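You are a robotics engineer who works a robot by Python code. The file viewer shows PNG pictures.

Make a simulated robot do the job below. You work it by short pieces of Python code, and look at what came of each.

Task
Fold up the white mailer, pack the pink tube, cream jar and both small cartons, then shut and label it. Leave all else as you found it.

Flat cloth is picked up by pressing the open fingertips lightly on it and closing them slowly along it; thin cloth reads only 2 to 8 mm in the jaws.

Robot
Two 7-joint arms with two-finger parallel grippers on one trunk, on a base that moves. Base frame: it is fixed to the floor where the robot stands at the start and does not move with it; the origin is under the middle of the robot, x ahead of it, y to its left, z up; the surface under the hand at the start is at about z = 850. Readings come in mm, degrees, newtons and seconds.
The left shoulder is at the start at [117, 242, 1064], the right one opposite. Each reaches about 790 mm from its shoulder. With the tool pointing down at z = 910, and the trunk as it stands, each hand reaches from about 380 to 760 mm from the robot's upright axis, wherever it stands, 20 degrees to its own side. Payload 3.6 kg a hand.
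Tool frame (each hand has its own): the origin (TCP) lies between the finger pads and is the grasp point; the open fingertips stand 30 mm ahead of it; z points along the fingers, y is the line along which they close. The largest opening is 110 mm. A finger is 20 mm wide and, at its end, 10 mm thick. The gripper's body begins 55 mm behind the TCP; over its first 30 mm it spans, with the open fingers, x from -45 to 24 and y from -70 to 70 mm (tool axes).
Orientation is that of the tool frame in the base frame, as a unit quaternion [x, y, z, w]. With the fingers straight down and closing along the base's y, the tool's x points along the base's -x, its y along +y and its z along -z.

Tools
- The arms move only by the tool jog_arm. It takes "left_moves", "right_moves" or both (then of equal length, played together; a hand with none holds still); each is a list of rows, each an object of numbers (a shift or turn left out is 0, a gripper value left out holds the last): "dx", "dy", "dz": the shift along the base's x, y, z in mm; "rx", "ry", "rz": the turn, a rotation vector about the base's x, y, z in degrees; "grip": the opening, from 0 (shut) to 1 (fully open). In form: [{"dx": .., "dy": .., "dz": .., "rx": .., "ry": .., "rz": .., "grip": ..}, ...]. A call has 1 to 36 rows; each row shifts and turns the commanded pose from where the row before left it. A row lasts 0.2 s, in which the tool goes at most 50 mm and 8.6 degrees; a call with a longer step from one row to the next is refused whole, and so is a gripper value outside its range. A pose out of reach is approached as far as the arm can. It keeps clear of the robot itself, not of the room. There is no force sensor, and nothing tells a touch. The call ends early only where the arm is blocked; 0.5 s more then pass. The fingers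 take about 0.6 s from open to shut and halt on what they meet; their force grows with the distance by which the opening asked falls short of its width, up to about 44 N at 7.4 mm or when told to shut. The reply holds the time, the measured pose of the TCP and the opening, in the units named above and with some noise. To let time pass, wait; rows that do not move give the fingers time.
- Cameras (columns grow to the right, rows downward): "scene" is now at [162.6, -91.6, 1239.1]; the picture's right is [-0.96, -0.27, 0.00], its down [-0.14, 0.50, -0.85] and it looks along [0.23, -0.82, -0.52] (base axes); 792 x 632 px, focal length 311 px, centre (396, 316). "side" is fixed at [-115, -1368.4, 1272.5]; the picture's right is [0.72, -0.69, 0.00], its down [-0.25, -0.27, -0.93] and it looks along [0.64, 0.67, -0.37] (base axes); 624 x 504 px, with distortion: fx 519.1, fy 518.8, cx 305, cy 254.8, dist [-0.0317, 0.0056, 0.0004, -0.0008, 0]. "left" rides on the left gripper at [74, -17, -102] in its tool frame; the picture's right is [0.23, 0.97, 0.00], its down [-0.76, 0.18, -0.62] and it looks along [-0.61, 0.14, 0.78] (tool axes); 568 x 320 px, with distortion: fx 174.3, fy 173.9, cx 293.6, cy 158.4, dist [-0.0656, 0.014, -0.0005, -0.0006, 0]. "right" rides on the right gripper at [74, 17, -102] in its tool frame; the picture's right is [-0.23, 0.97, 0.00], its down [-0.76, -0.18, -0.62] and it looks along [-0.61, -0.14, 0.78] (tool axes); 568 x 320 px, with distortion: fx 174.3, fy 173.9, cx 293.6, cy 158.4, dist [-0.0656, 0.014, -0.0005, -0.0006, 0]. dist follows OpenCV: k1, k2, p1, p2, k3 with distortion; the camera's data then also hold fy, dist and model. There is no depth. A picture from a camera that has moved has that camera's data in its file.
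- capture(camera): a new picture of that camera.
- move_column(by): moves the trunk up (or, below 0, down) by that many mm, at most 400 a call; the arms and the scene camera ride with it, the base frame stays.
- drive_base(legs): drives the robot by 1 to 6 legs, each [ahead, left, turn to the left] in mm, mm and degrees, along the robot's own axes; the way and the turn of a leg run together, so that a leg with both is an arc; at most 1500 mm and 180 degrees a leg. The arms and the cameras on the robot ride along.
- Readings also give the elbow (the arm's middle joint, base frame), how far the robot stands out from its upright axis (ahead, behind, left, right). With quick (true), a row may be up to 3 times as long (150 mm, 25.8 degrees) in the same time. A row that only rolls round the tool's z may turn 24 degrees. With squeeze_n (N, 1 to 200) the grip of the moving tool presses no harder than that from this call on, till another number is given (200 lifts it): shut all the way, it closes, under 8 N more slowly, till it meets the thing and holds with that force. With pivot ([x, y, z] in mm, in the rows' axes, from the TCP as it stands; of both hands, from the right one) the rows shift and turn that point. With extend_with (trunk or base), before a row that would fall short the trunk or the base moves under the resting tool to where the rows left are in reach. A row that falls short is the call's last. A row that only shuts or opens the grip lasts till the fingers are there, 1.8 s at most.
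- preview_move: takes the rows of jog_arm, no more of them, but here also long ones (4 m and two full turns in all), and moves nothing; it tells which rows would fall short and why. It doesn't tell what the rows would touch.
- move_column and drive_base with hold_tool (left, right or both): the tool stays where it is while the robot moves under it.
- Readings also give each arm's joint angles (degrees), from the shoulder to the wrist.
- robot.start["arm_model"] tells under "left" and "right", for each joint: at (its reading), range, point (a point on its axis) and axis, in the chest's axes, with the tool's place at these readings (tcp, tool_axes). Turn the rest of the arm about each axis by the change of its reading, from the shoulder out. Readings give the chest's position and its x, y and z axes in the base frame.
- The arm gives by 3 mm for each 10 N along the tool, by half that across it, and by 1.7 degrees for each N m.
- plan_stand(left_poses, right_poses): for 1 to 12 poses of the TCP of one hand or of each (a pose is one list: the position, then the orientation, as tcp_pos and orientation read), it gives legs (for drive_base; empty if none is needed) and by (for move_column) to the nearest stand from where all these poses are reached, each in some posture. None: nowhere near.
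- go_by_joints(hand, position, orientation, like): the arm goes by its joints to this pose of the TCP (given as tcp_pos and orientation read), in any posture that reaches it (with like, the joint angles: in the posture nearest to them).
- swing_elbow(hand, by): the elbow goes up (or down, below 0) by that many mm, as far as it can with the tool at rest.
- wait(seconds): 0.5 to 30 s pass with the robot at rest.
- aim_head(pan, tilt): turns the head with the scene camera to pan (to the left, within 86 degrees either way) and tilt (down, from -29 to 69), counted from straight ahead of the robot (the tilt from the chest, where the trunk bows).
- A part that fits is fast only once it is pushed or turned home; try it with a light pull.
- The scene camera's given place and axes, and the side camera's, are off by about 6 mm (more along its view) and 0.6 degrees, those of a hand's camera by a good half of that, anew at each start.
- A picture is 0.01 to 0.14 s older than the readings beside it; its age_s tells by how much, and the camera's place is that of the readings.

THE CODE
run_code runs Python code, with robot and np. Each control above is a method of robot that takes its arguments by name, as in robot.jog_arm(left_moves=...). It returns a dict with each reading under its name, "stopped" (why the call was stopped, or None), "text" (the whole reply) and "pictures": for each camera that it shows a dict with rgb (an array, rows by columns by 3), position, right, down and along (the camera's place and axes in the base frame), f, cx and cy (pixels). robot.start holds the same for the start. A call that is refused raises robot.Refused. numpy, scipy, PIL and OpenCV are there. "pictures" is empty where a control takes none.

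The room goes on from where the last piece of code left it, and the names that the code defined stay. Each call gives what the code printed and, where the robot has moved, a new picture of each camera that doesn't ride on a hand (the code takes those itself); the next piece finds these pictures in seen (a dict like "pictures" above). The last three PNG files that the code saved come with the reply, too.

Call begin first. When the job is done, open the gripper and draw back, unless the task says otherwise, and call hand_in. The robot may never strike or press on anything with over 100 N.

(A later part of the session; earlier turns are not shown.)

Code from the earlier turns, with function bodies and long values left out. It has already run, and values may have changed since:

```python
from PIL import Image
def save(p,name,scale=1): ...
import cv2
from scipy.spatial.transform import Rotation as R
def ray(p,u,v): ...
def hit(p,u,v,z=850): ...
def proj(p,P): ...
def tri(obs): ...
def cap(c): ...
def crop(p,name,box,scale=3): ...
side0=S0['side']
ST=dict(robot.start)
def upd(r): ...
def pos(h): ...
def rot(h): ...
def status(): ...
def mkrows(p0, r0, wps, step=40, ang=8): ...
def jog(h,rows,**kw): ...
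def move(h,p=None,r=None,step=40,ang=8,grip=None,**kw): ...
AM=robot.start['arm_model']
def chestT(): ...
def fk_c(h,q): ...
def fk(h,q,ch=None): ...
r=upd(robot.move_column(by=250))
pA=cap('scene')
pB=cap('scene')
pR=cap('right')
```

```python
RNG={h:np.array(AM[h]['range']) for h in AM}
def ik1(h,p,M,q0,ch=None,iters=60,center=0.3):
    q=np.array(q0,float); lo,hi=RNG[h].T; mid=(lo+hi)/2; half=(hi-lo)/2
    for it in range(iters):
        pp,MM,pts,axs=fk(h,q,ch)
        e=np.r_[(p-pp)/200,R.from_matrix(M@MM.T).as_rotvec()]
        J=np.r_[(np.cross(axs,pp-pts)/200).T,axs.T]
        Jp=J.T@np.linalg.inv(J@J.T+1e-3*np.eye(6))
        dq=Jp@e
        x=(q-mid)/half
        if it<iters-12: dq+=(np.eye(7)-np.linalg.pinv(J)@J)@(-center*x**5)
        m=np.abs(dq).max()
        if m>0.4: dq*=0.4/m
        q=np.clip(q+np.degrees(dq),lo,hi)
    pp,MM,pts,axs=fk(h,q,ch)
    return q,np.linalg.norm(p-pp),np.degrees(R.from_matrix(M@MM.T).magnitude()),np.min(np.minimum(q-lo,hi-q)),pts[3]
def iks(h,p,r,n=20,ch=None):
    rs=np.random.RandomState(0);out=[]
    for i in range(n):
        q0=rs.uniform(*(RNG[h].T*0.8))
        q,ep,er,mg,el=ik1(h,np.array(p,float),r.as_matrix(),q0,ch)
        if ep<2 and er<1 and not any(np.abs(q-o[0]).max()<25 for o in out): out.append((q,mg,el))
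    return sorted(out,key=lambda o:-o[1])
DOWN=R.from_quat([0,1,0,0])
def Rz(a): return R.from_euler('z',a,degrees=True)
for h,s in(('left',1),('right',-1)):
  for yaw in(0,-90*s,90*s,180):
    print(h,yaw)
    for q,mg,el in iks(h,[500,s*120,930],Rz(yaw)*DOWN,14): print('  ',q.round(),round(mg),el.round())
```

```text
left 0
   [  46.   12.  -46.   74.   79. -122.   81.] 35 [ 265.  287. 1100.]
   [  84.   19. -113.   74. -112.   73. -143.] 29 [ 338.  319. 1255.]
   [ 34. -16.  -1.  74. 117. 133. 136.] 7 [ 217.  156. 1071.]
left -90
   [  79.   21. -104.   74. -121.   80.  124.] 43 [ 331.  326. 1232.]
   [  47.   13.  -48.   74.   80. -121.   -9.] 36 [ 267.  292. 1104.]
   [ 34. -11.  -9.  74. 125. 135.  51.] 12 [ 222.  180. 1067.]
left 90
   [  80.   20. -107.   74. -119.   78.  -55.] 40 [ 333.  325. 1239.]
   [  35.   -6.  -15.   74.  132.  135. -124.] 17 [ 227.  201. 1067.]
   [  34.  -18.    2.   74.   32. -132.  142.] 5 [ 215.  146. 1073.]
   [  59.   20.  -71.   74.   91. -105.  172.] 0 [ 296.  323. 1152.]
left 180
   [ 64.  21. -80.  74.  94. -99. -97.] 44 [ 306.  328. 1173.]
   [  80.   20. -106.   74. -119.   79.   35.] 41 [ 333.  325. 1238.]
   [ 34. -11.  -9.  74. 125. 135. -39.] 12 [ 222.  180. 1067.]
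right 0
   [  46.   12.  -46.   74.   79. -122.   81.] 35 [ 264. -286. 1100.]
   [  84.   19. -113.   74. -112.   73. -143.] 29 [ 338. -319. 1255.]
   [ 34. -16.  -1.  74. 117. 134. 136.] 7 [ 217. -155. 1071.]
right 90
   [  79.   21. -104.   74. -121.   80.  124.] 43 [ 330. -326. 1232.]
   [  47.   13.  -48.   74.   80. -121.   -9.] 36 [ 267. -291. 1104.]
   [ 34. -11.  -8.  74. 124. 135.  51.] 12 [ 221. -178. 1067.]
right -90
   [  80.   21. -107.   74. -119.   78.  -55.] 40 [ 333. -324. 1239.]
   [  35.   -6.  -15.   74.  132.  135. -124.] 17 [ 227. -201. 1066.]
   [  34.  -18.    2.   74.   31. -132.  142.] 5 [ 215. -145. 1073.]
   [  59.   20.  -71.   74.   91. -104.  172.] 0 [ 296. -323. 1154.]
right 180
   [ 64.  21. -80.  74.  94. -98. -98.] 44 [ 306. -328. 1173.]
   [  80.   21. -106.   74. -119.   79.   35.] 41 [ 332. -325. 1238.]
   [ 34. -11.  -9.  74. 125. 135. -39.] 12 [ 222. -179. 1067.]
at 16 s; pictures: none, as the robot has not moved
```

```python
def gbj(h,p,r,like=None):
    kw=dict(hand=h,position=[float(x) for x in p],orientation=[float(x) for x in r.as_quat()])
    if like is not None: kw['like']=[float(x) for x in like]
    return upd(robot.go_by_joints(**kw))
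for h,s in(('left',1),('right',-1)):
    sol=iks(h,[400,s*300,1190],Rz(-60*s)*DOWN,14)
    for q,mg,el in sol: print('  ',q.round(),round(mg),el.round())
    q=[o for o in sol if o[0][5]<0 and o[0][4]>0][0][0]
    print(q)
    if h=='left': ql=q
    else: qr=q
print(fk('left',ql)[0])
# board top
print(tri([(pA,496/1.6,545/1.6),(side0,163,116)]),tri([(pA,852/1.6,550/1.6),(side0,184,136)]))
```

```text
[ 107.   63.  -95.  116. -120.  116.  133.] 28 [ 201.  509. 1353.]
   [ 107.   63.  -95.  116.  138. -116.   31.] 26 [ 201.  509. 1352.]
   [-37. 127.  39. 116. 138. -86.  11.] 20 [ 187.  481. 1455.]
   [-34. 129.  34. 116. -89.  82. 141.] 18 [ 186.  473. 1469.]
[ 107.25602086   63.49183609  -94.50068147  115.51068787  137.84071371
 -116.10214903   30.86837806]
   [ 107.   64.  -95.  115. -120.  116.  133.] 29 [ 200. -508. 1353.]
   [ 107.   64.  -94.  115.  138. -116.   31.] 26 [ 200. -508. 1352.]
   [-36. 127.  39. 115. 138. -86.  11.] 20 [ 186. -480. 1455.]
   [-33. 129.  34. 115. -89.  82. 141.] 18 [ 185. -472. 1469.]
[ 107.203925     63.71061518  -94.44788761  115.47078078  137.8444809
 -116.2025862    30.66094848]
[ 400.  300. 1190.]
(array([ 613.76328122,  -35.02163513, 1106.08508956]), [0.26472904741832126, 0.2647290474179128]) (array([ 449.92506775, -418.59069989, 1112.90944198]), [3.6622954512774655, 3.6622954512773873])
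at 16 s; pictures: none, as the robot has not moved
```

```python
r=gbj('left',[400,300,1250],Rz(-60)*DOWN,ql)
r=gbj('right',[380,-330,1250],Rz(60)*DOWN,qr)
status()
tn=np.array([0.925,-0.379]); tt=np.array([0.379,0.925]); tD=308.5
def edge_dist(xy): return tD-np.dot(xy[:2],tn)
def base(): return np.array(ST['robot x, y, heading'],float)
def drive_to(x,y,hd,**kw):
    b=base(); a=np.radians(b[2]); d=np.array([x,y])-b[:2]
    legs=[]
    loc=[d@[np.cos(a),np.sin(a)],d@[-np.sin(a),np.cos(a)]]
    if np.hypot(*loc)>2: legs.append([float(loc[0]),float(loc[1]),0])
    if abs(hd-b[2])>0.5: legs.append([0,0,float(hd-b[2])])
    return upd(robot.drive_base(legs=legs,**kw))
cs=[hit(side0,*uv) for uv in[(218,310),(305,306),(328,381),(213,388)]]
print(np.round(cs)); c=np.mean(cs,0); print(c)
r=drive_to(-60,25,-22.3); print(r['text'])
```

```text
left [ 400.4  300.3 1249.2] z [ 0.  0. -1.] y [0.86 0.5  0.  ] open 109.8 J [ 115.   62.  -94.  112.  149. -124.   35.] elb [198.8, 502.9, 1381.0]
right [ 380.1 -329.7 1249.8] z [-0. -0. -1.] y [-0.86  0.5   0.  ] open 110.1 J [ 116.   68.  -94.  115.  151. -128.   34.] elb [172.1, -520.4, 1375.2]
base [-0.4, -3.2, -0.1] chest [20.7, -0.7, 1319.8] trunk [-432.0, 331.0] t 21.1
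[[ 332. -678.  850.]
 [ 453. -772.  850.]
 [ 321. -957.  850.]
 [ 197. -861.  850.]]
[ 325.73557069 -816.99414312  850.        ]
clock: 23.5
left_tcp_pos: [424.6, 155.9, 1250.1]
left_orientation: [0.655, 0.755, 0.001, 0.0]
left_opening: 109.8
left_joint angles: [115.2, 61.7, -94.2, 112.1, 148.9, -124.5, 35.1]
left_elbow: [315.0, 416.4, 1382.8]
right_tcp_pos: [165.8, -418.9, 1249.9]
right_orientation: [-0.324, 0.946, 0.001, -0.002]
right_opening: 110.1
right_joint angles: [116.4, 68.0, -94.4, 115.0, 150.9, -127.6, 33.8]
right_elbow: [-96.3, -516.2, 1376.3]
trunk travel left (down, up): [-433.0, 330.0]
robot x, y, heading: [-61.1, 27.4, -22.4]
stands out: [466.0, 311.0, 570.0, 587.0]
chest position: [-41.4, 20.7, 1320.9]
chest axes: [[0.9247, -0.3768, -0.0549], [0.3773, 0.9261, -0.0002], [0.0509, -0.0206, 0.9985]]
head pan, tilt: [0.0, 68.8]
at 23 s; pictures: scene, side
```

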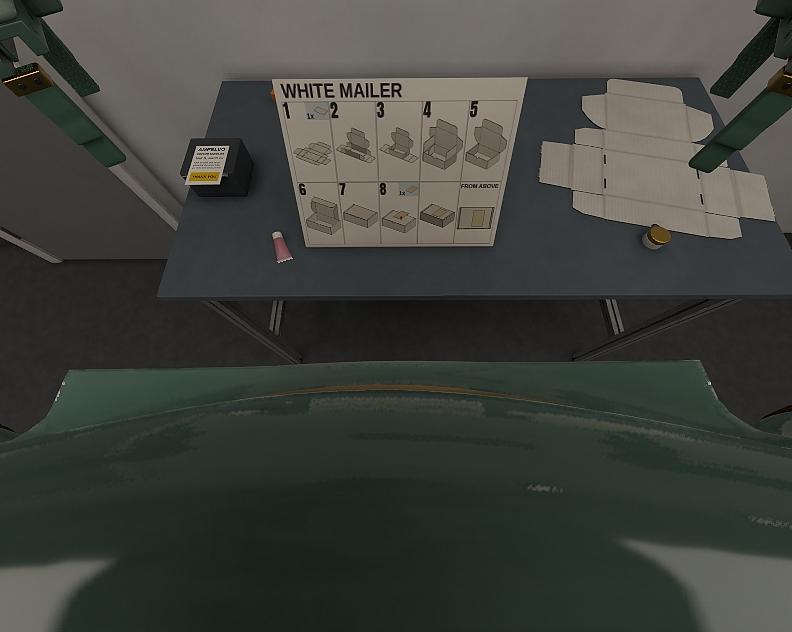

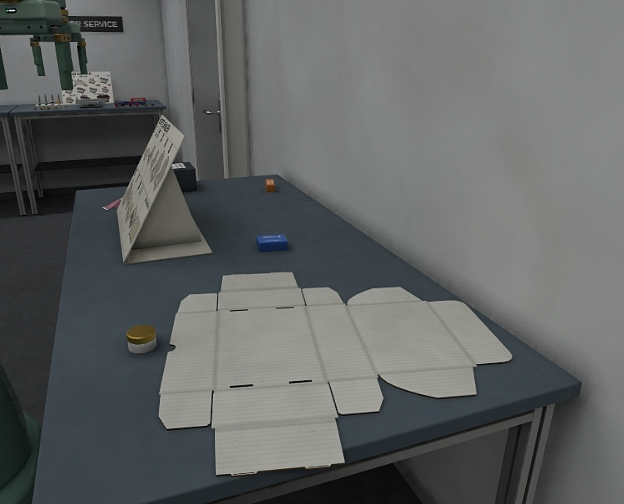

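```python
def tab(n,t): return (tD+n)*tn+t*tt   # n: from the front edge (+ onto the table), t: along to the left
p=tab(-350,-500); r=drive_to(p[0],p[1],-35.8); status(); print(edge_dist(base()))
upd(robot.aim_head(pan=0,tilt=42))
pC=cap('scene'); save(pC,'a.png',1.6)
```

```text
left [ 277.  -430.4 1250.8] z [ 0. -0. -1.] y [ 1.  -0.1  0. ] open 109.8 J [ 115.   62.  -94.  112.  149. -124.   35.] elb [234.8, -153.9, 1381.2]
right [-107.1 -932.2 1250.3] z [-0.01 -0.   -1.  ] y [-0.41  0.91  0.  ] open 110.1 J [ 116.   68.  -94.  115.  151. -128.   34.] elb [-387.0, -965.4, 1373.4]
base [-222.8, -440.6, -35.6] chest [-207.8, -452.3, 1319.1] trunk [-433.0, 330.0] t 27.9
347.60260000000005
at 29 s; pictures: scene, side, a.png
```

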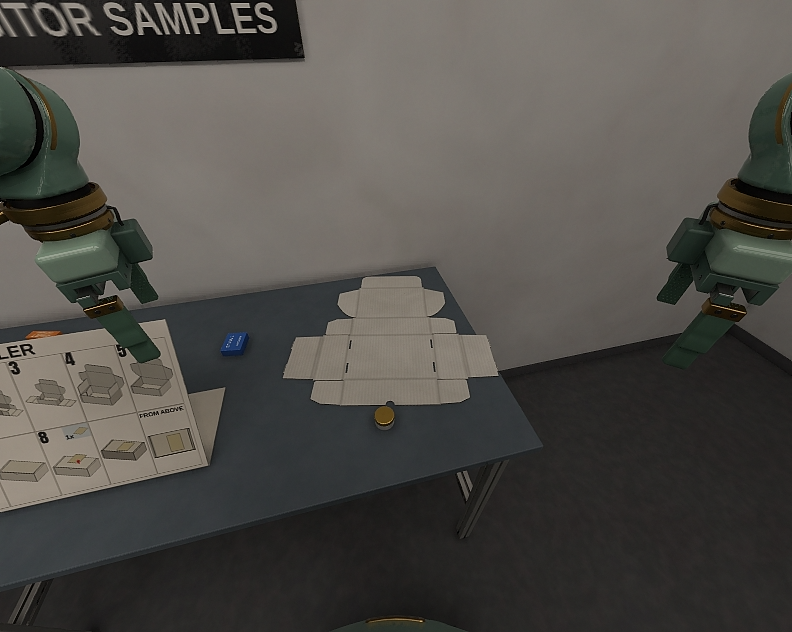

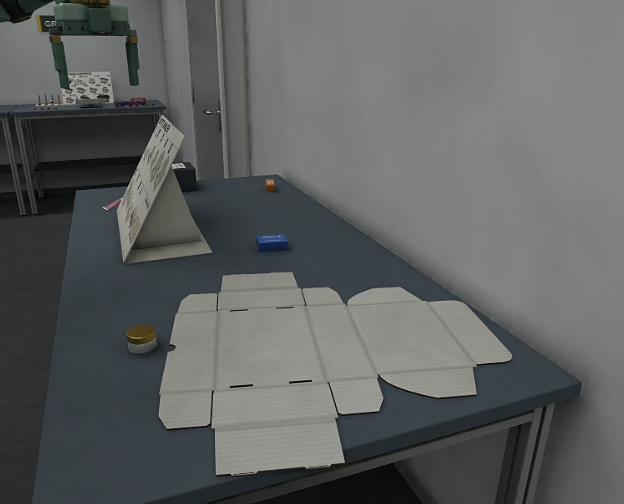

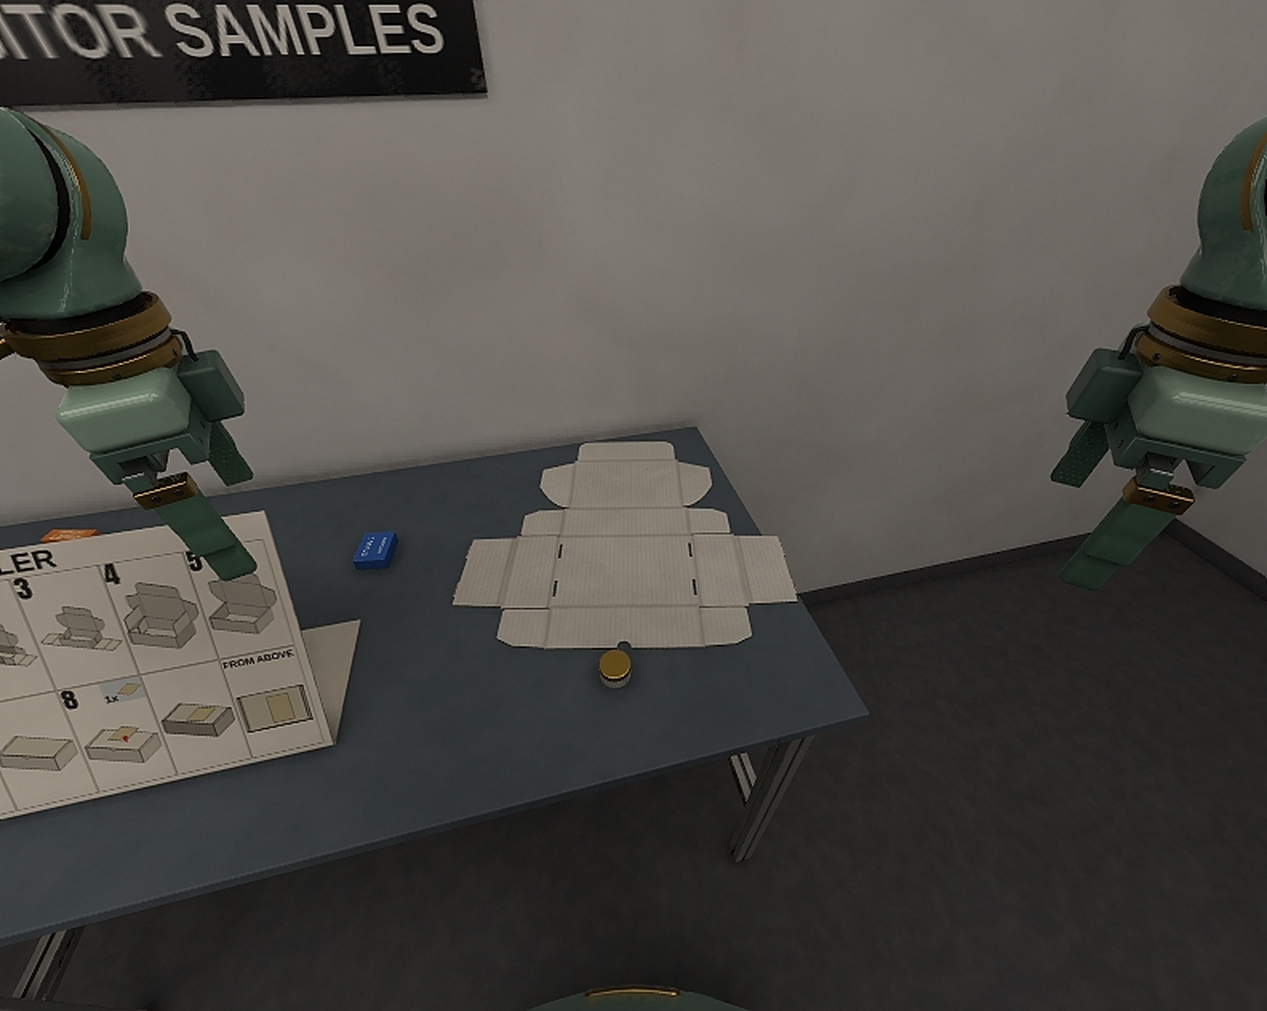

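```python
from PIL import ImageDraw
class Fr:
    def __init__(s,x,y,a): s.o=np.array([x,y,850.]); s.a=a; s.R=Rz(a)
    def w(s,p): return s.R.apply(np.array(p,float))+s.o
    def l(s,P): return s.R.inv().apply(np.array(P,float)-s.o)
    def r(s,r): return s.R*r
W=Fr(326,-817,-36.5)
def ortho(p,name,F=None,xr=(-200,400),yr=(-320,320),z=0,sc=2,grid=50,gain=1.4):
    F=F or W
    xs=np.arange(xr[1],xr[0],-1/sc); ys=np.arange(yr[1],yr[0],-1/sc)
    Y,X=np.meshgrid(ys,xs); P=F.w(np.c_[X.ravel(),Y.ravel(),np.full(X.size,z)])
    Pc=P-p['position']; c=np.stack([Pc@p['right'],Pc@p['down'],Pc@p['along']],1)
    x=c[:,0]/c[:,2];y=c[:,1]/c[:,2]; d=p.get('dist',np.zeros(5)); r2=x*x+y*y
    k=1+d[0]*r2+d[1]*r2*r2
    u=p['f']*(x*k+2*d[2]*x*y+d[3]*(r2+2*x*x))+p['cx']; v=p.get('fy',p['f'])*(y*k+d[2]*(r2+2*y*y)+2*d[3]*x*y)+p['cy']
    u[c[:,2]<1]=-100
    im=cv2.remap(p['rgb'],u.reshape(X.shape).astype('f'),v.reshape(X.shape).astype('f'),cv2.INTER_CUBIC)
    im=Image.fromarray(np.clip(im*float(gain),0,255).astype('uint8')); D=ImageDraw.Draw(im)
    if grid:
        for gx in range(int(np.ceil(xr[0]/grid))*grid,xr[1]+1,grid):
            D.text((2,(xr[1]-gx)*sc-5),str(gx),fill=(255,255,0))
            for gy in range(int(np.ceil(yr[0]/grid))*grid,yr[1]+1,grid):
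                a,b=(yr[1]-gy)*sc,(xr[1]-gx)*sc; D.line([a-4,b,a+4,b],fill=(255,0,0)); D.line([a,b-4,a,b+4],fill=(255,0,0))
        for gy in range(int(np.ceil(yr[0]/grid))*grid,yr[1]+1,grid): D.text(((yr[1]-gy)*sc-8,2),str(gy),fill=(255,255,0))
    if name: im.save(name)
    return im
ortho(cap('side'),'a.png',z=2); ortho(pC,'b.png',z=2)
```

```text
at 29 s; pictures: a.png, b.png
```

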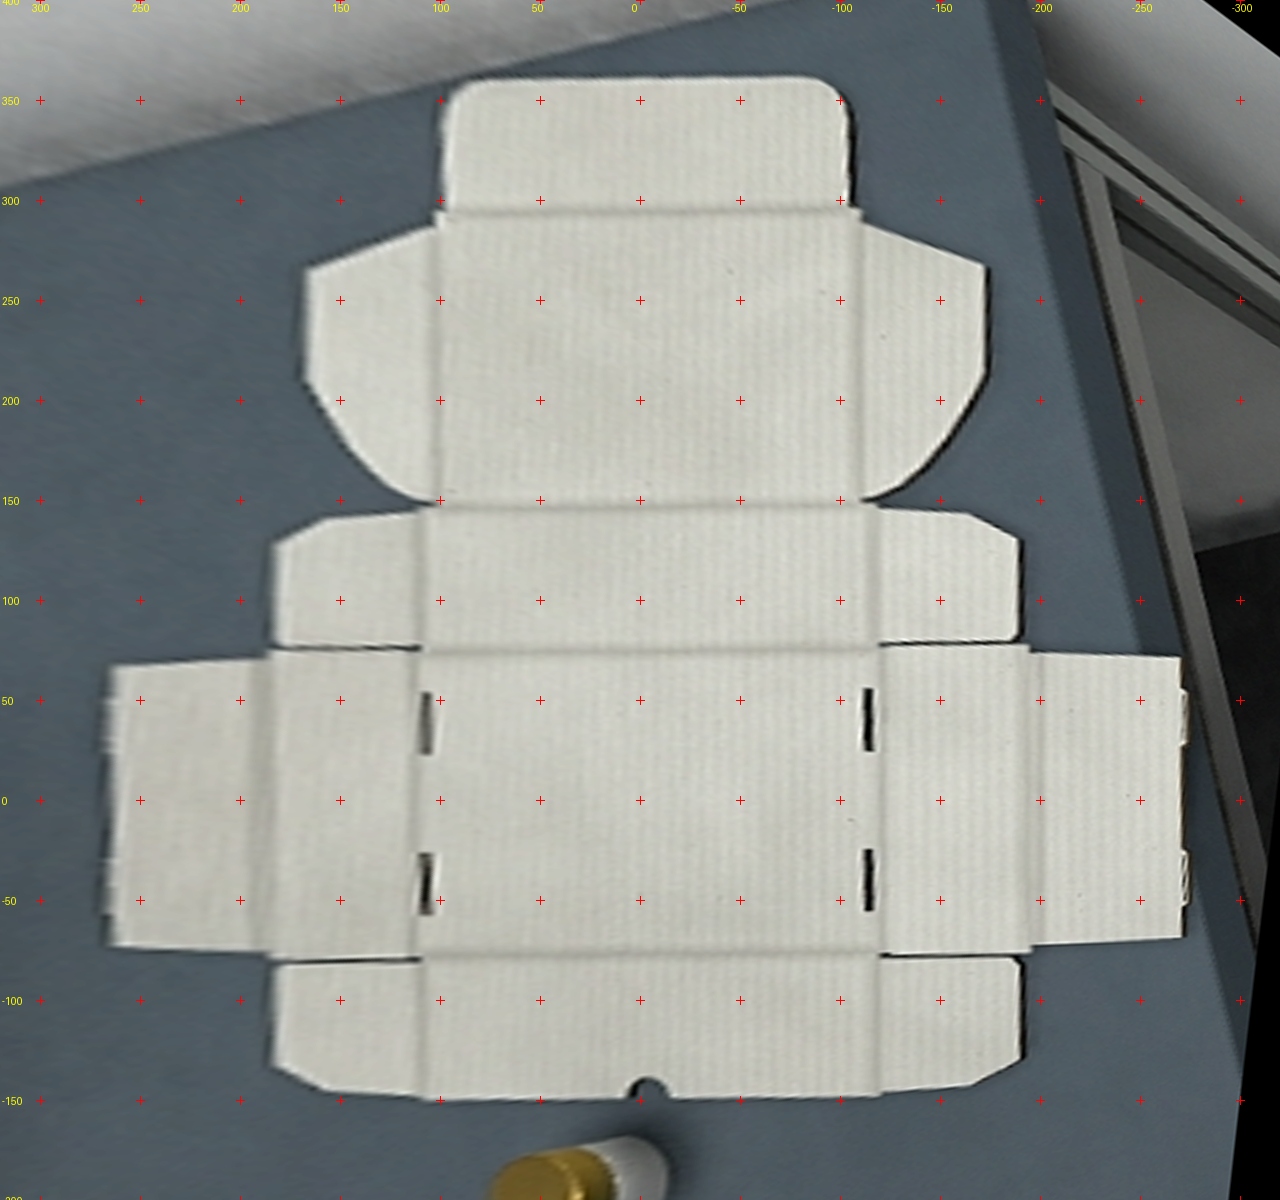

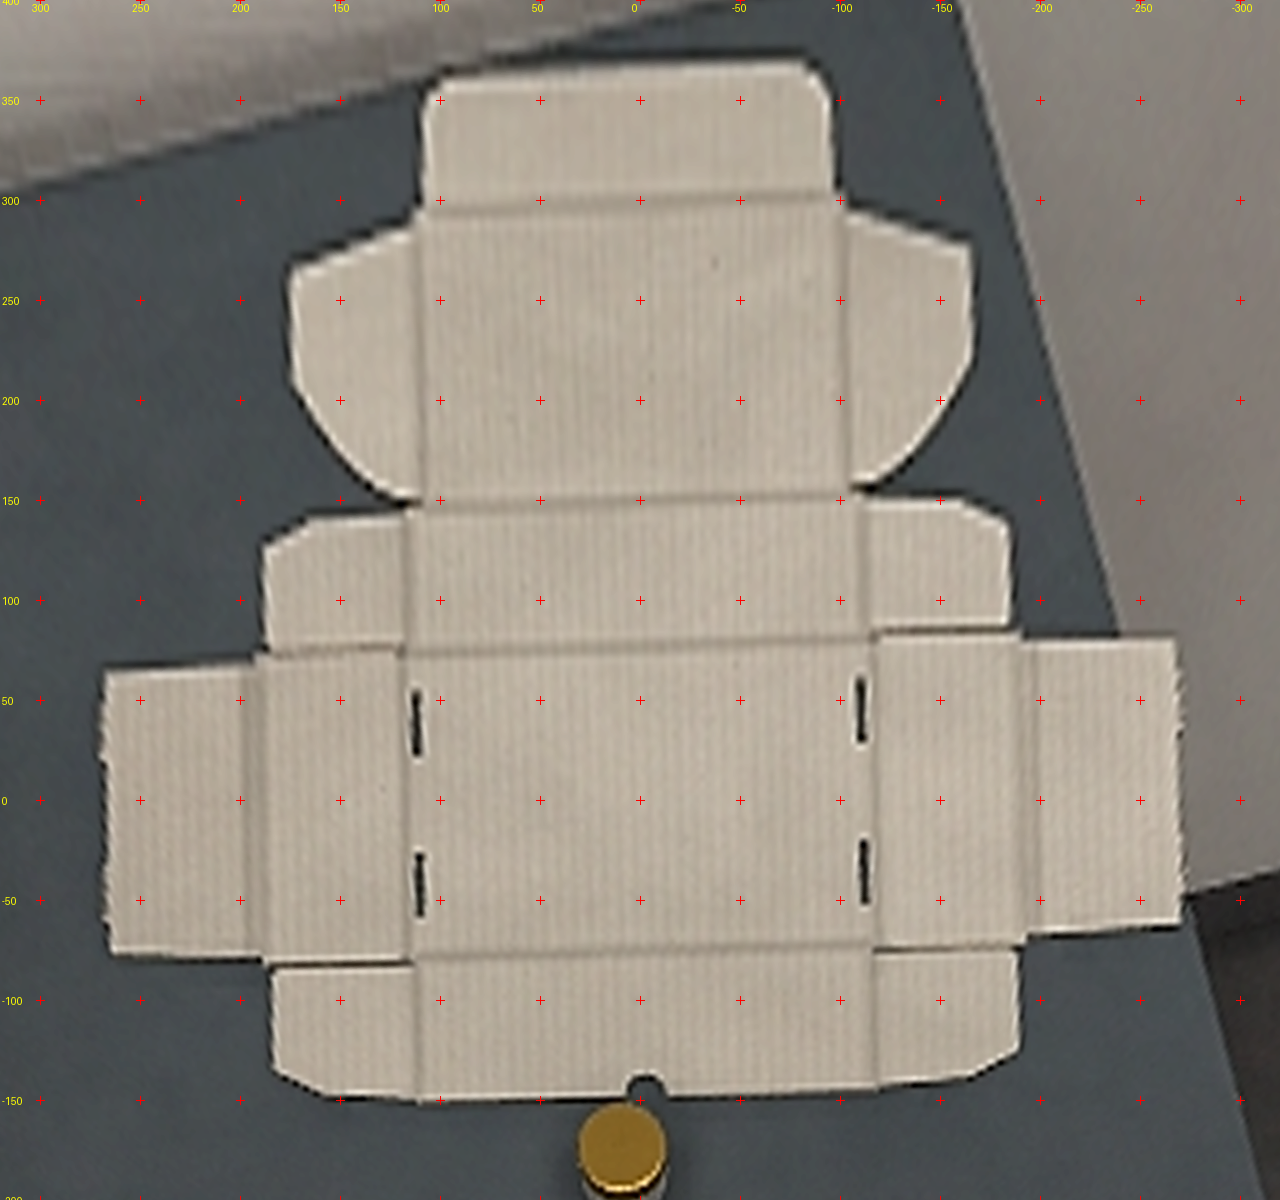

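```python
def RB():
    b=base(); return Fr(b[0],b[1],b[2])
B=RB()
r=move('right',B.w([330,-400,330]),B.r(Rz(100)*R.from_euler('y',-15,degrees=True)*DOWN)); status()
pR2=cap('right'); save(pR2,'a.png',2)
save(cap('left'),'b.png',2)
```

```text
left [ 277.1 -431.1 1250.3] z [ 0. -0. -1.] y [ 1.   -0.09  0.  ] open 109.8 J [ 115.   62.  -94.  112.  149. -124.   35.] elb [233.4, -149.8, 1379.6]
right [-187.8 -957.5 1179.8] z [ 0.11  0.24 -0.96] y [-0.9   0.43 -0.  ] open 110.1 J [ 100.   89.  -88.  117.  146. -113.  -34.] elb [-488.7, -932.5, 1323.2]
base [-222.8, -440.6, -35.6] chest [-208.0, -452.3, 1320.4] trunk [-433.0, 330.0] t 30.8
at 31 s; pictures: scene, side, a.png, b.png
```

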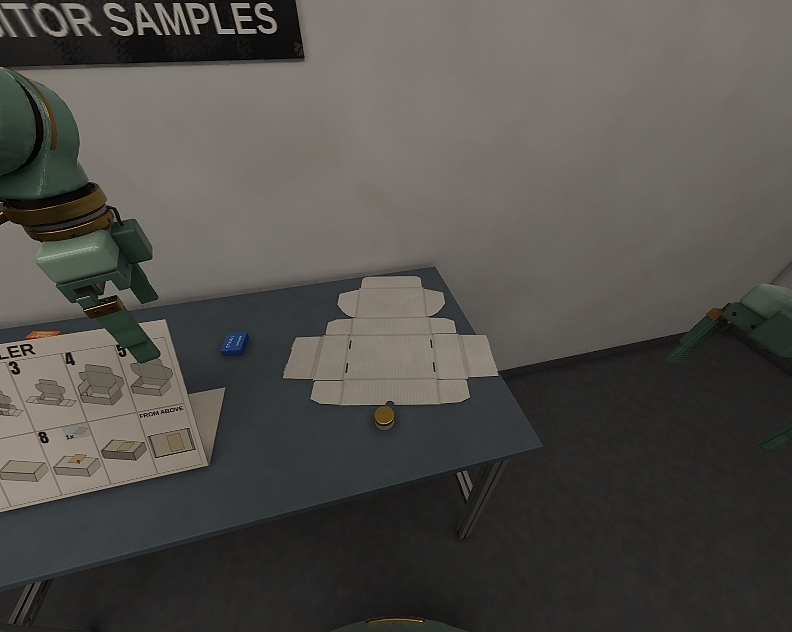

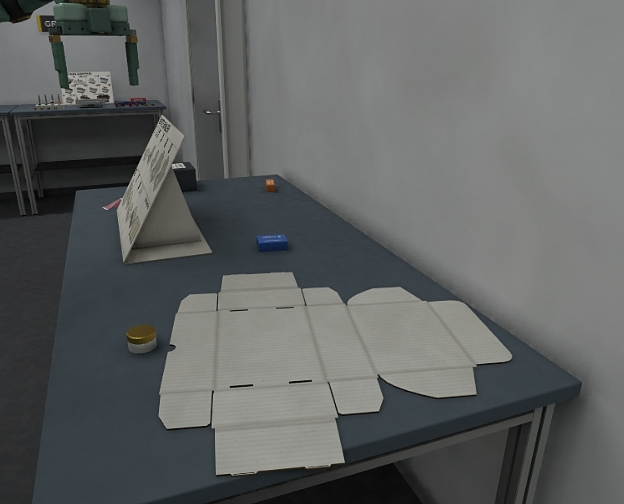

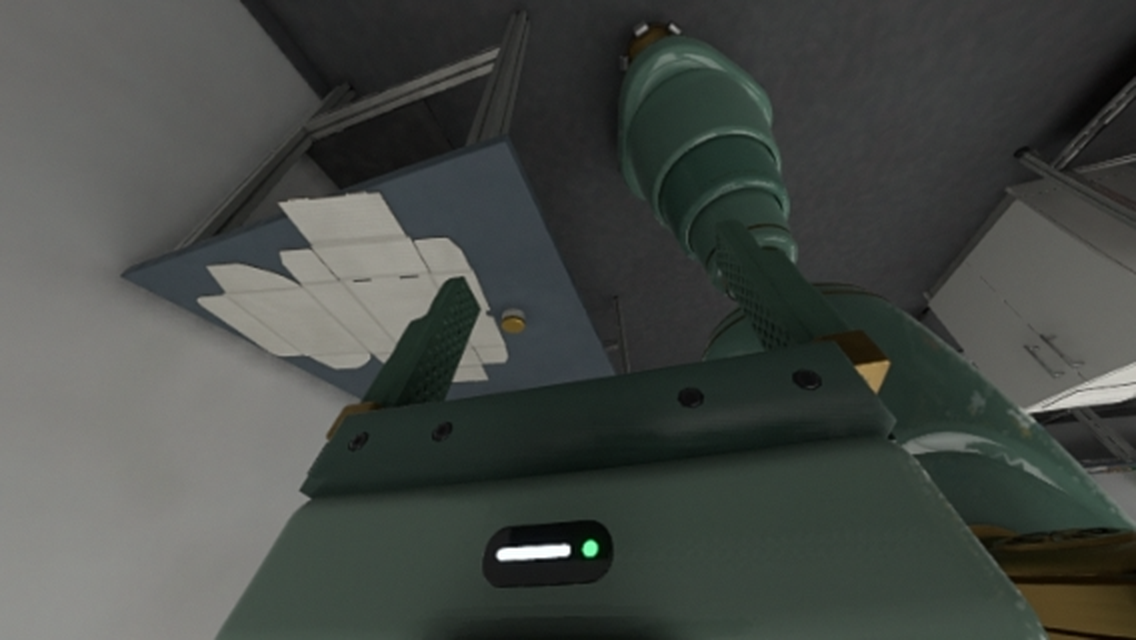

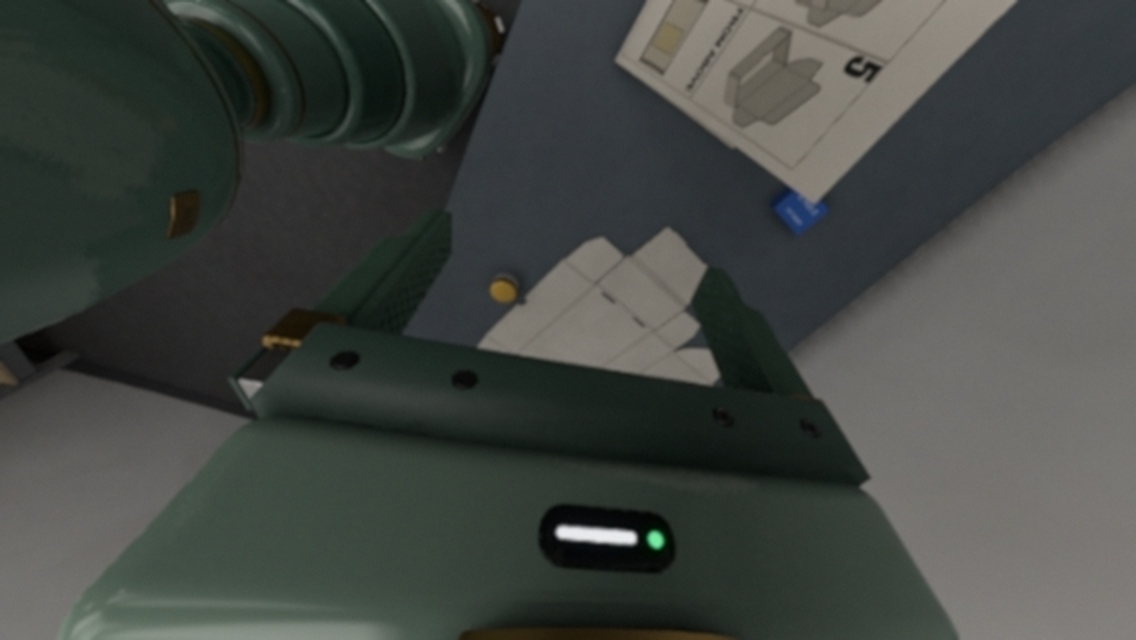

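```python
B=RB()
move('right',B.w([400,-330,330]),B.r(Rz(60)*DOWN))
move('left',B.w([380,250,380]),B.r(Rz(-60)*DOWN))
p=tab(-310,-640); r=drive_to(p[0],p[1],-22.3); status(); print(edge_dist(base()))
r=upd(robot.move_column(by=-100)); status()
upd(robot.aim_head(pan=0,tilt=48))
pD=cap('scene'); save(pD,'a.png',1.6)
T=Fr(*tab(0,-640),-22.3)
ortho(pD,'b.png',T,xr=(-100,700),yr=(-320,500),sc=1.4)
print(tri([(side0,141,331),(pC,615/1.6,664/1.6),(pR2,513/2,325/2),(pA,1154/1.6,789/1.6)]))
```

```text
left [ 198.8 -509.6 1228.2] z [ 0.  0. -1.] y [0.99 0.14 0.  ] open 109.8 J [ 112.   58.  -94.  120.  144. -117.   42.] elb [141.7, -226.8, 1386.3]
right [-1.0000e+00 -1.0521e+03  1.1794e+03] z [-0. -0. -1.] y [-0.61  0.79 -0.  ] open 110.1 J [ 103.   67.  -93.  114.  134. -116.   26.] elb [-275.2, -1142.5, 1344.7]
base [-247.7, -596.8, -22.1] chest [-229.0, -604.6, 1323.9] trunk [-438.0, 325.0] t 35.6
311.43530000000004
left [ 199.  -509.4 1129.7] z [ 0. -0. -1.] y [0.99 0.14 0.  ] open 109.8 J [ 118.   60.  -95.  124.  145. -116.   44.] elb [158.3, -227.0, 1283.4]
right [-9.0000e-01 -1.0503e+03  1.0799e+03] z [-0.   -0.01 -1.  ] y [-0.61  0.79 -0.  ] open 110.1 J [  97.   70.  -82.  120.  136. -121.   31.] elb [-267.6, -1155.0, 1229.7]
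base [-247.6, -596.7, -22.1] chest [-209.4, -609.3, 1225.0] trunk [-338.0, 425.0] t 37.5
(array([ 179.26790865, -698.57513756,  878.11221278]), [1.0723191702390718, 1.7624975538327723, 6.0215695105031175, 7.880893633055546])
at 39 s; pictures: scene, side, a.png, b.png
```

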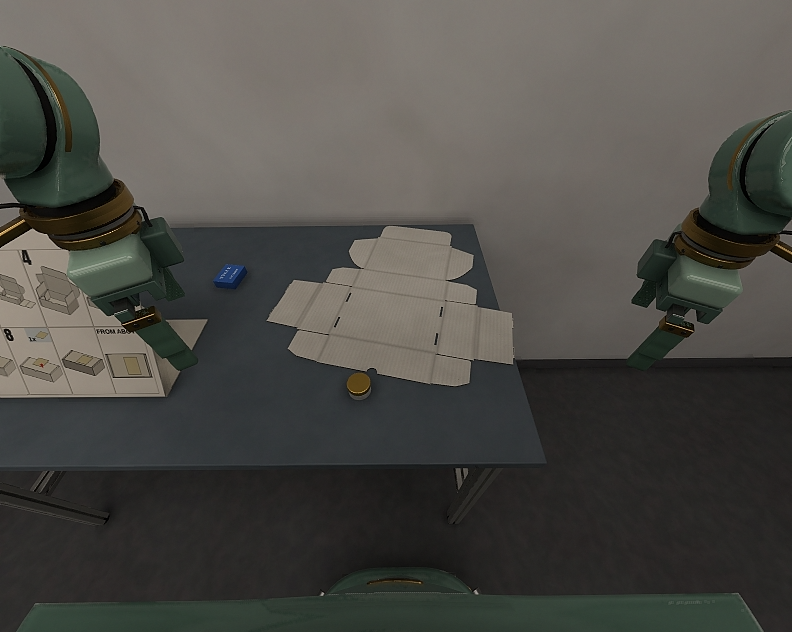

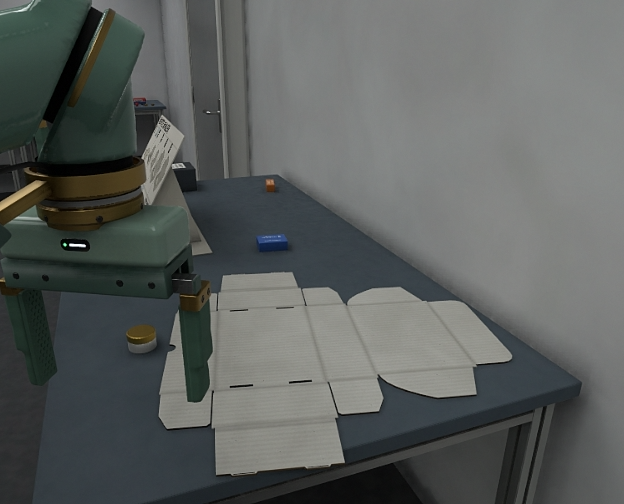

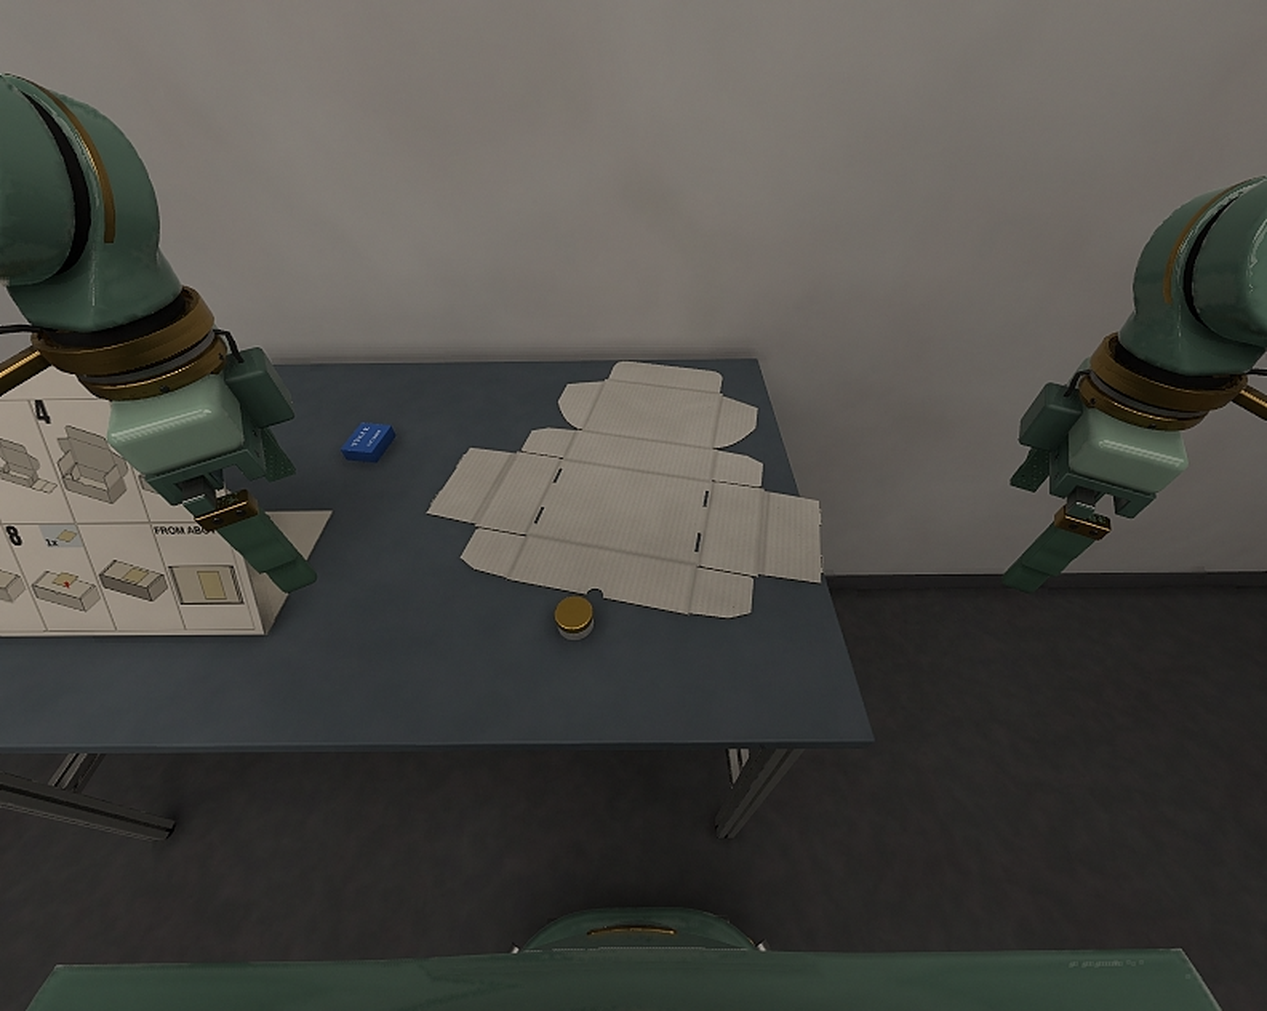

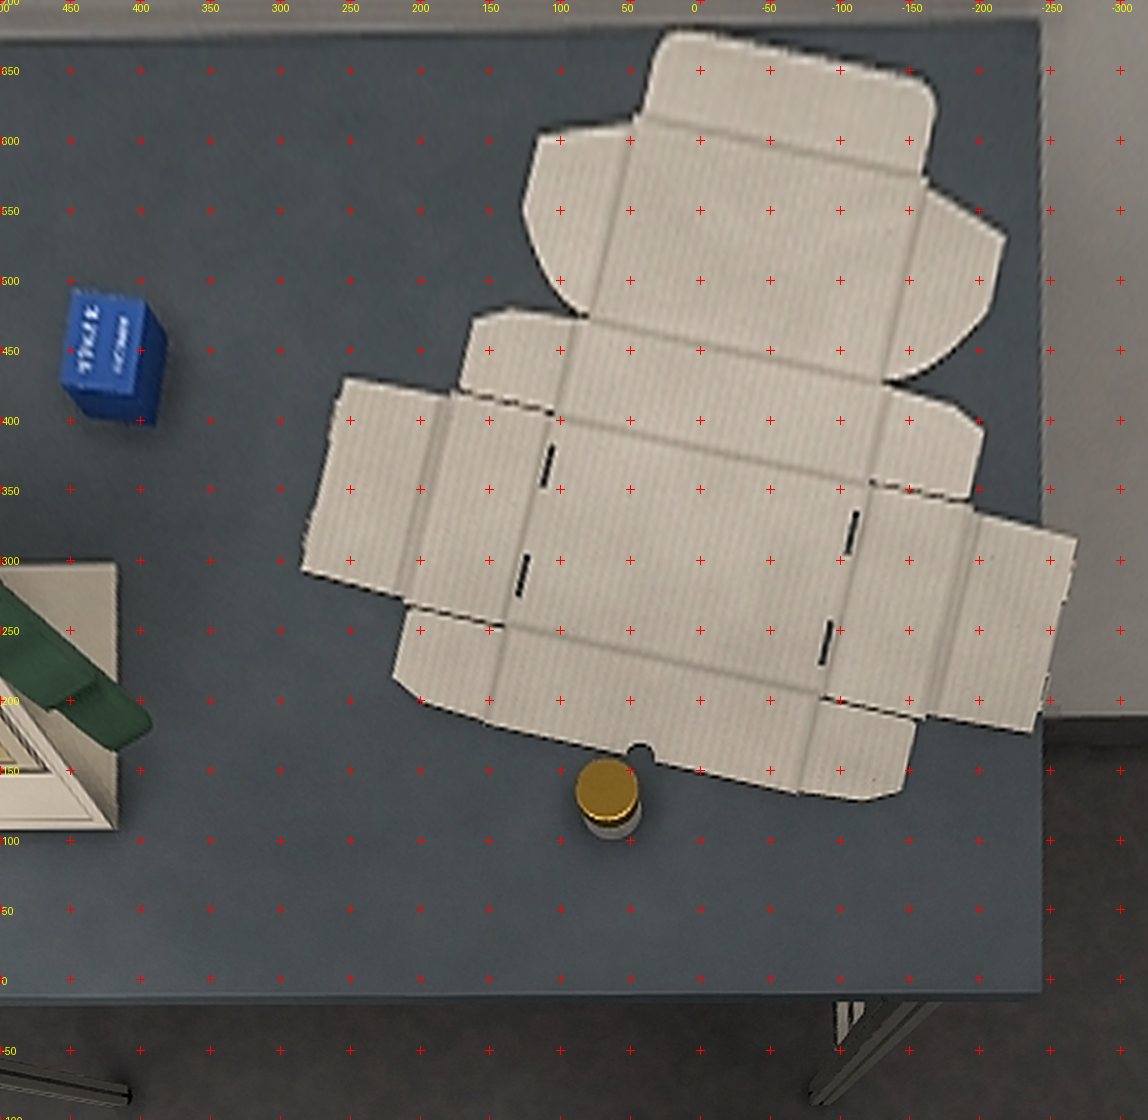

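```python
CMD={}
def sync(h=None):
    for k in([h] if h else['left','right']): CMD[k]=(pos(k),rot(k))
sync()
def short(r):
    for l in r['text'].split('\n'):
        if any(w in l for w in('out of reach','short','block','stopp','bump','touch','could not')): print('!!',l); return True
    return bool(r.get('stopped'))
def _rows(h,wps,step,ang):
    p0,r0=CMD[h]; return mkrows(p0,r0,wps,step,ang)
def go(h,wps,step=40,ang=8,grip=None,pv=True,**kw):
    """wps: list of (pos,rot) in the base frame, from the tracked commanded pose"""
    rows=_rows(h,wps,step,ang)
    rows=[{k:float(v) for k,v in x.items()} for x in rows]
    if grip is not None: rows[0]['grip']=float(grip)
    if pv:
        t=robot.preview_move(**{h+'_moves':rows[:36]})
        if 'short' in t['text'] and 'no row' not in t['text'].lower() and 'none' not in t['text'].lower()[:60]:
            print('PREVIEW:',t['text']); raise RuntimeError('preview')
    for i in range(0,len(rows),36):
        r=upd(robot.jog_arm(**{h+'_moves':rows[i:i+36]},**kw))
        if short(r): sync(h); raise RuntimeError('short')
    CMD[h]=(np.array(wps[-1][0],float),wps[-1][1])
    return r
def grip(h,g,**kw):
    r=upd(robot.jog_arm(**{h+'_moves':[{'grip':float(g)}]},**kw)); short(r); return ST[h+'_opening']
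def err(h,F=None):
    F=F or T
    return F.R.inv().apply(pos(h)-CMD[h][0]).round(1),F.R.inv().apply((rot(h)*CMD[h][1].inv()).as_rotvec(degrees=True)).round(1)
rows=[{k:float(v) for k,v in x.items()} for x in _rows('left',[(T.w([121,64,110]),T.r(Rz(0)*DOWN))],40,8)]
t=robot.preview_move(left_moves=rows); print(t)
```

```text
{'stopped': None, 'text': 'every row is in reach', 'every row is in reach': '', 'pictures': {}}
at 39 s; pictures: scene, side
```

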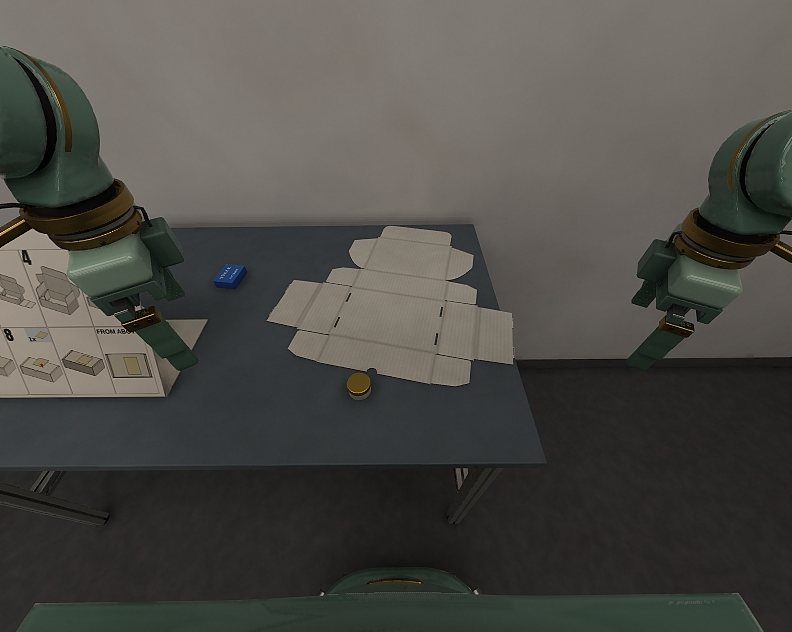

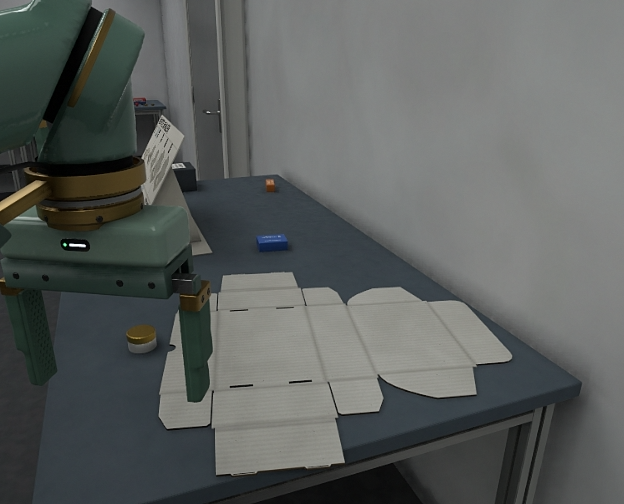

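```python
def fl(rows): return [{k:float(v) for k,v in x.items()} for x in rows]
def go(h,wps,step=40,ang=8,grip=None,pv=True,**kw):
    rows=fl(_rows(h,wps,step,ang))
    if grip is not None: rows[0]['grip']=float(grip)
    for i in range(0,len(rows),36):
        if pv:
            t=robot.preview_move(**{h+'_moves':rows[i:i+36]})
            if 'every row is in reach' not in t['text']:
                print('PREVIEW:',t['text'])
                if i>0: sync(h)
                raise RuntimeError('preview')
        r=upd(robot.jog_arm(**{h+'_moves':rows[i:i+36]},**kw))
        if short(r): sync(h); raise RuntimeError('short')
    CMD[h]=(np.array(wps[-1][0],float),wps[-1][1])
    return r
def Rx(a): return R.from_euler('x',a,degrees=True)
def Ry(a): return R.from_euler('y',a,degrees=True)
def P(F,p,r): return (F.w(p),F.r(r))
def st(F=None):
    F=F or T
    for h in('left','right'):
        M=(F.R.inv()*rot(h)).as_matrix()
        print(h,'tcp',F.l(pos(h)).round(1),'z',M[:,2].round(2),'x',M[:,0].round(2),'open',ST[h+'_opening'],'J',np.round(ST[h+'_joint angles']).astype(int),'err',*err(h,F))
    print('chest',F.l(ST['chest position']).round(),'t',ST['clock'])
go('right',[P(T,[60,-420,400],Rz(60)*DOWN)])
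go('left',[P(T,[121,64,110],DOWN)])
st()
pL=cap('left'); save(pL,'a.png',2)
ortho(pL,'b.png',T,xr=(50,250),yr=(-50,200),z=28,sc=4,grid=25)
```

```text
PREVIEW: right hand would fall short: row 5 (row 5: joint 1, 5 at its end (1 is at the shoulder); short by 16.0 mm and 0.0 degrees; another posture of the arm reaches the last pose; with extend_with the robot looks for a place from which the rows are in reach)
Traceback (most recent call last):
  File "code15", line 26, in <module>
    go('right',[P(T,[60,-420,400],Rz(60)*DOWN)])
    ~~^^^^^^^^^^^^^^^^^^^^^^^^^^^^^^^^^^^^^^^^^^
  File "code15", line 12, in go
    raise RuntimeError('preview')
RuntimeError: preview
at 39 s; pictures: scene, side
```

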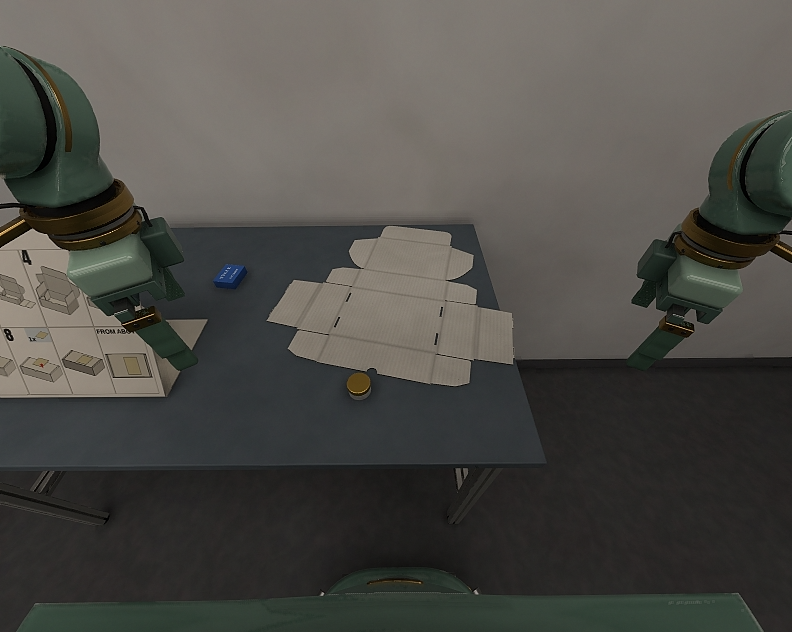

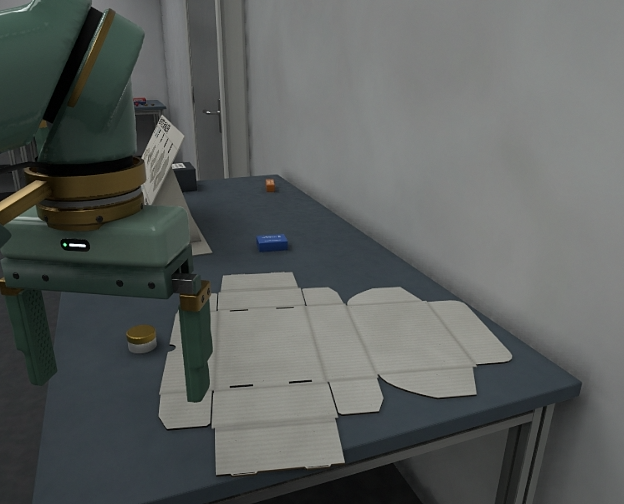

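```python
def ori(z,x):
    z=np.array(z,float);z/=np.linalg.norm(z);x=np.array(x,float);x-=z*(x@z);x/=np.linalg.norm(x)
    return R.from_matrix(np.c_[x,np.cross(z,x),z])
RPARK=P(T,[60,-330,340],ori([0.3,0.45,-0.85],[-0.3,-1,0]))
LPARK=P(T,[60,260,340],ori([0.3,-0.45,-0.85],[-0.3,1,0]))
def st(F=None):
    F=F or T
    for h in('left','right'):
        M=(F.R.inv()*rot(h)).as_matrix()
        print(h,'tcp',F.l(pos(h)).round(1),'z',M[:,2].round(2),'x',M[:,0].round(2),'open',ST[h+'_opening'],'J',np.round(ST[h+'_joint angles']).astype(int),'err',*err(h,F))
    print('chest',F.l(ST['chest position']).round(),'t',ST['clock'])
go('right',[RPARK])
go('left',[P(T,[121,64,110],DOWN)])
st()
pL=cap('left'); save(pL,'a.png',2)
ortho(pL,'b.png',T,xr=(50,250),yr=(-50,200),z=28,sc=4,grid=25)
```

```text
left tcp [119.   62.7 107.6] z [-0.01  0.01 -1.  ] x [-1.    0.    0.01] open 109.8 J [ 100   22 -108  104  115  -87  107] err [-2.  -1.3 -2.4] [ 0.3  0.3 -0.2]
right tcp [  61.2 -328.5  339.8] z [ 0.3   0.45 -0.84] x [-0.15 -0.85 -0.51] open 110.1 J [ 98  89 -65 125 145 -96  -8] err [ 1.2  1.5 -0.2] [ 0.  -0.3  0.2]
chest [-270.   -5.  375.] t 42.2
at 42 s; pictures: scene, side, a.png, b.png
```

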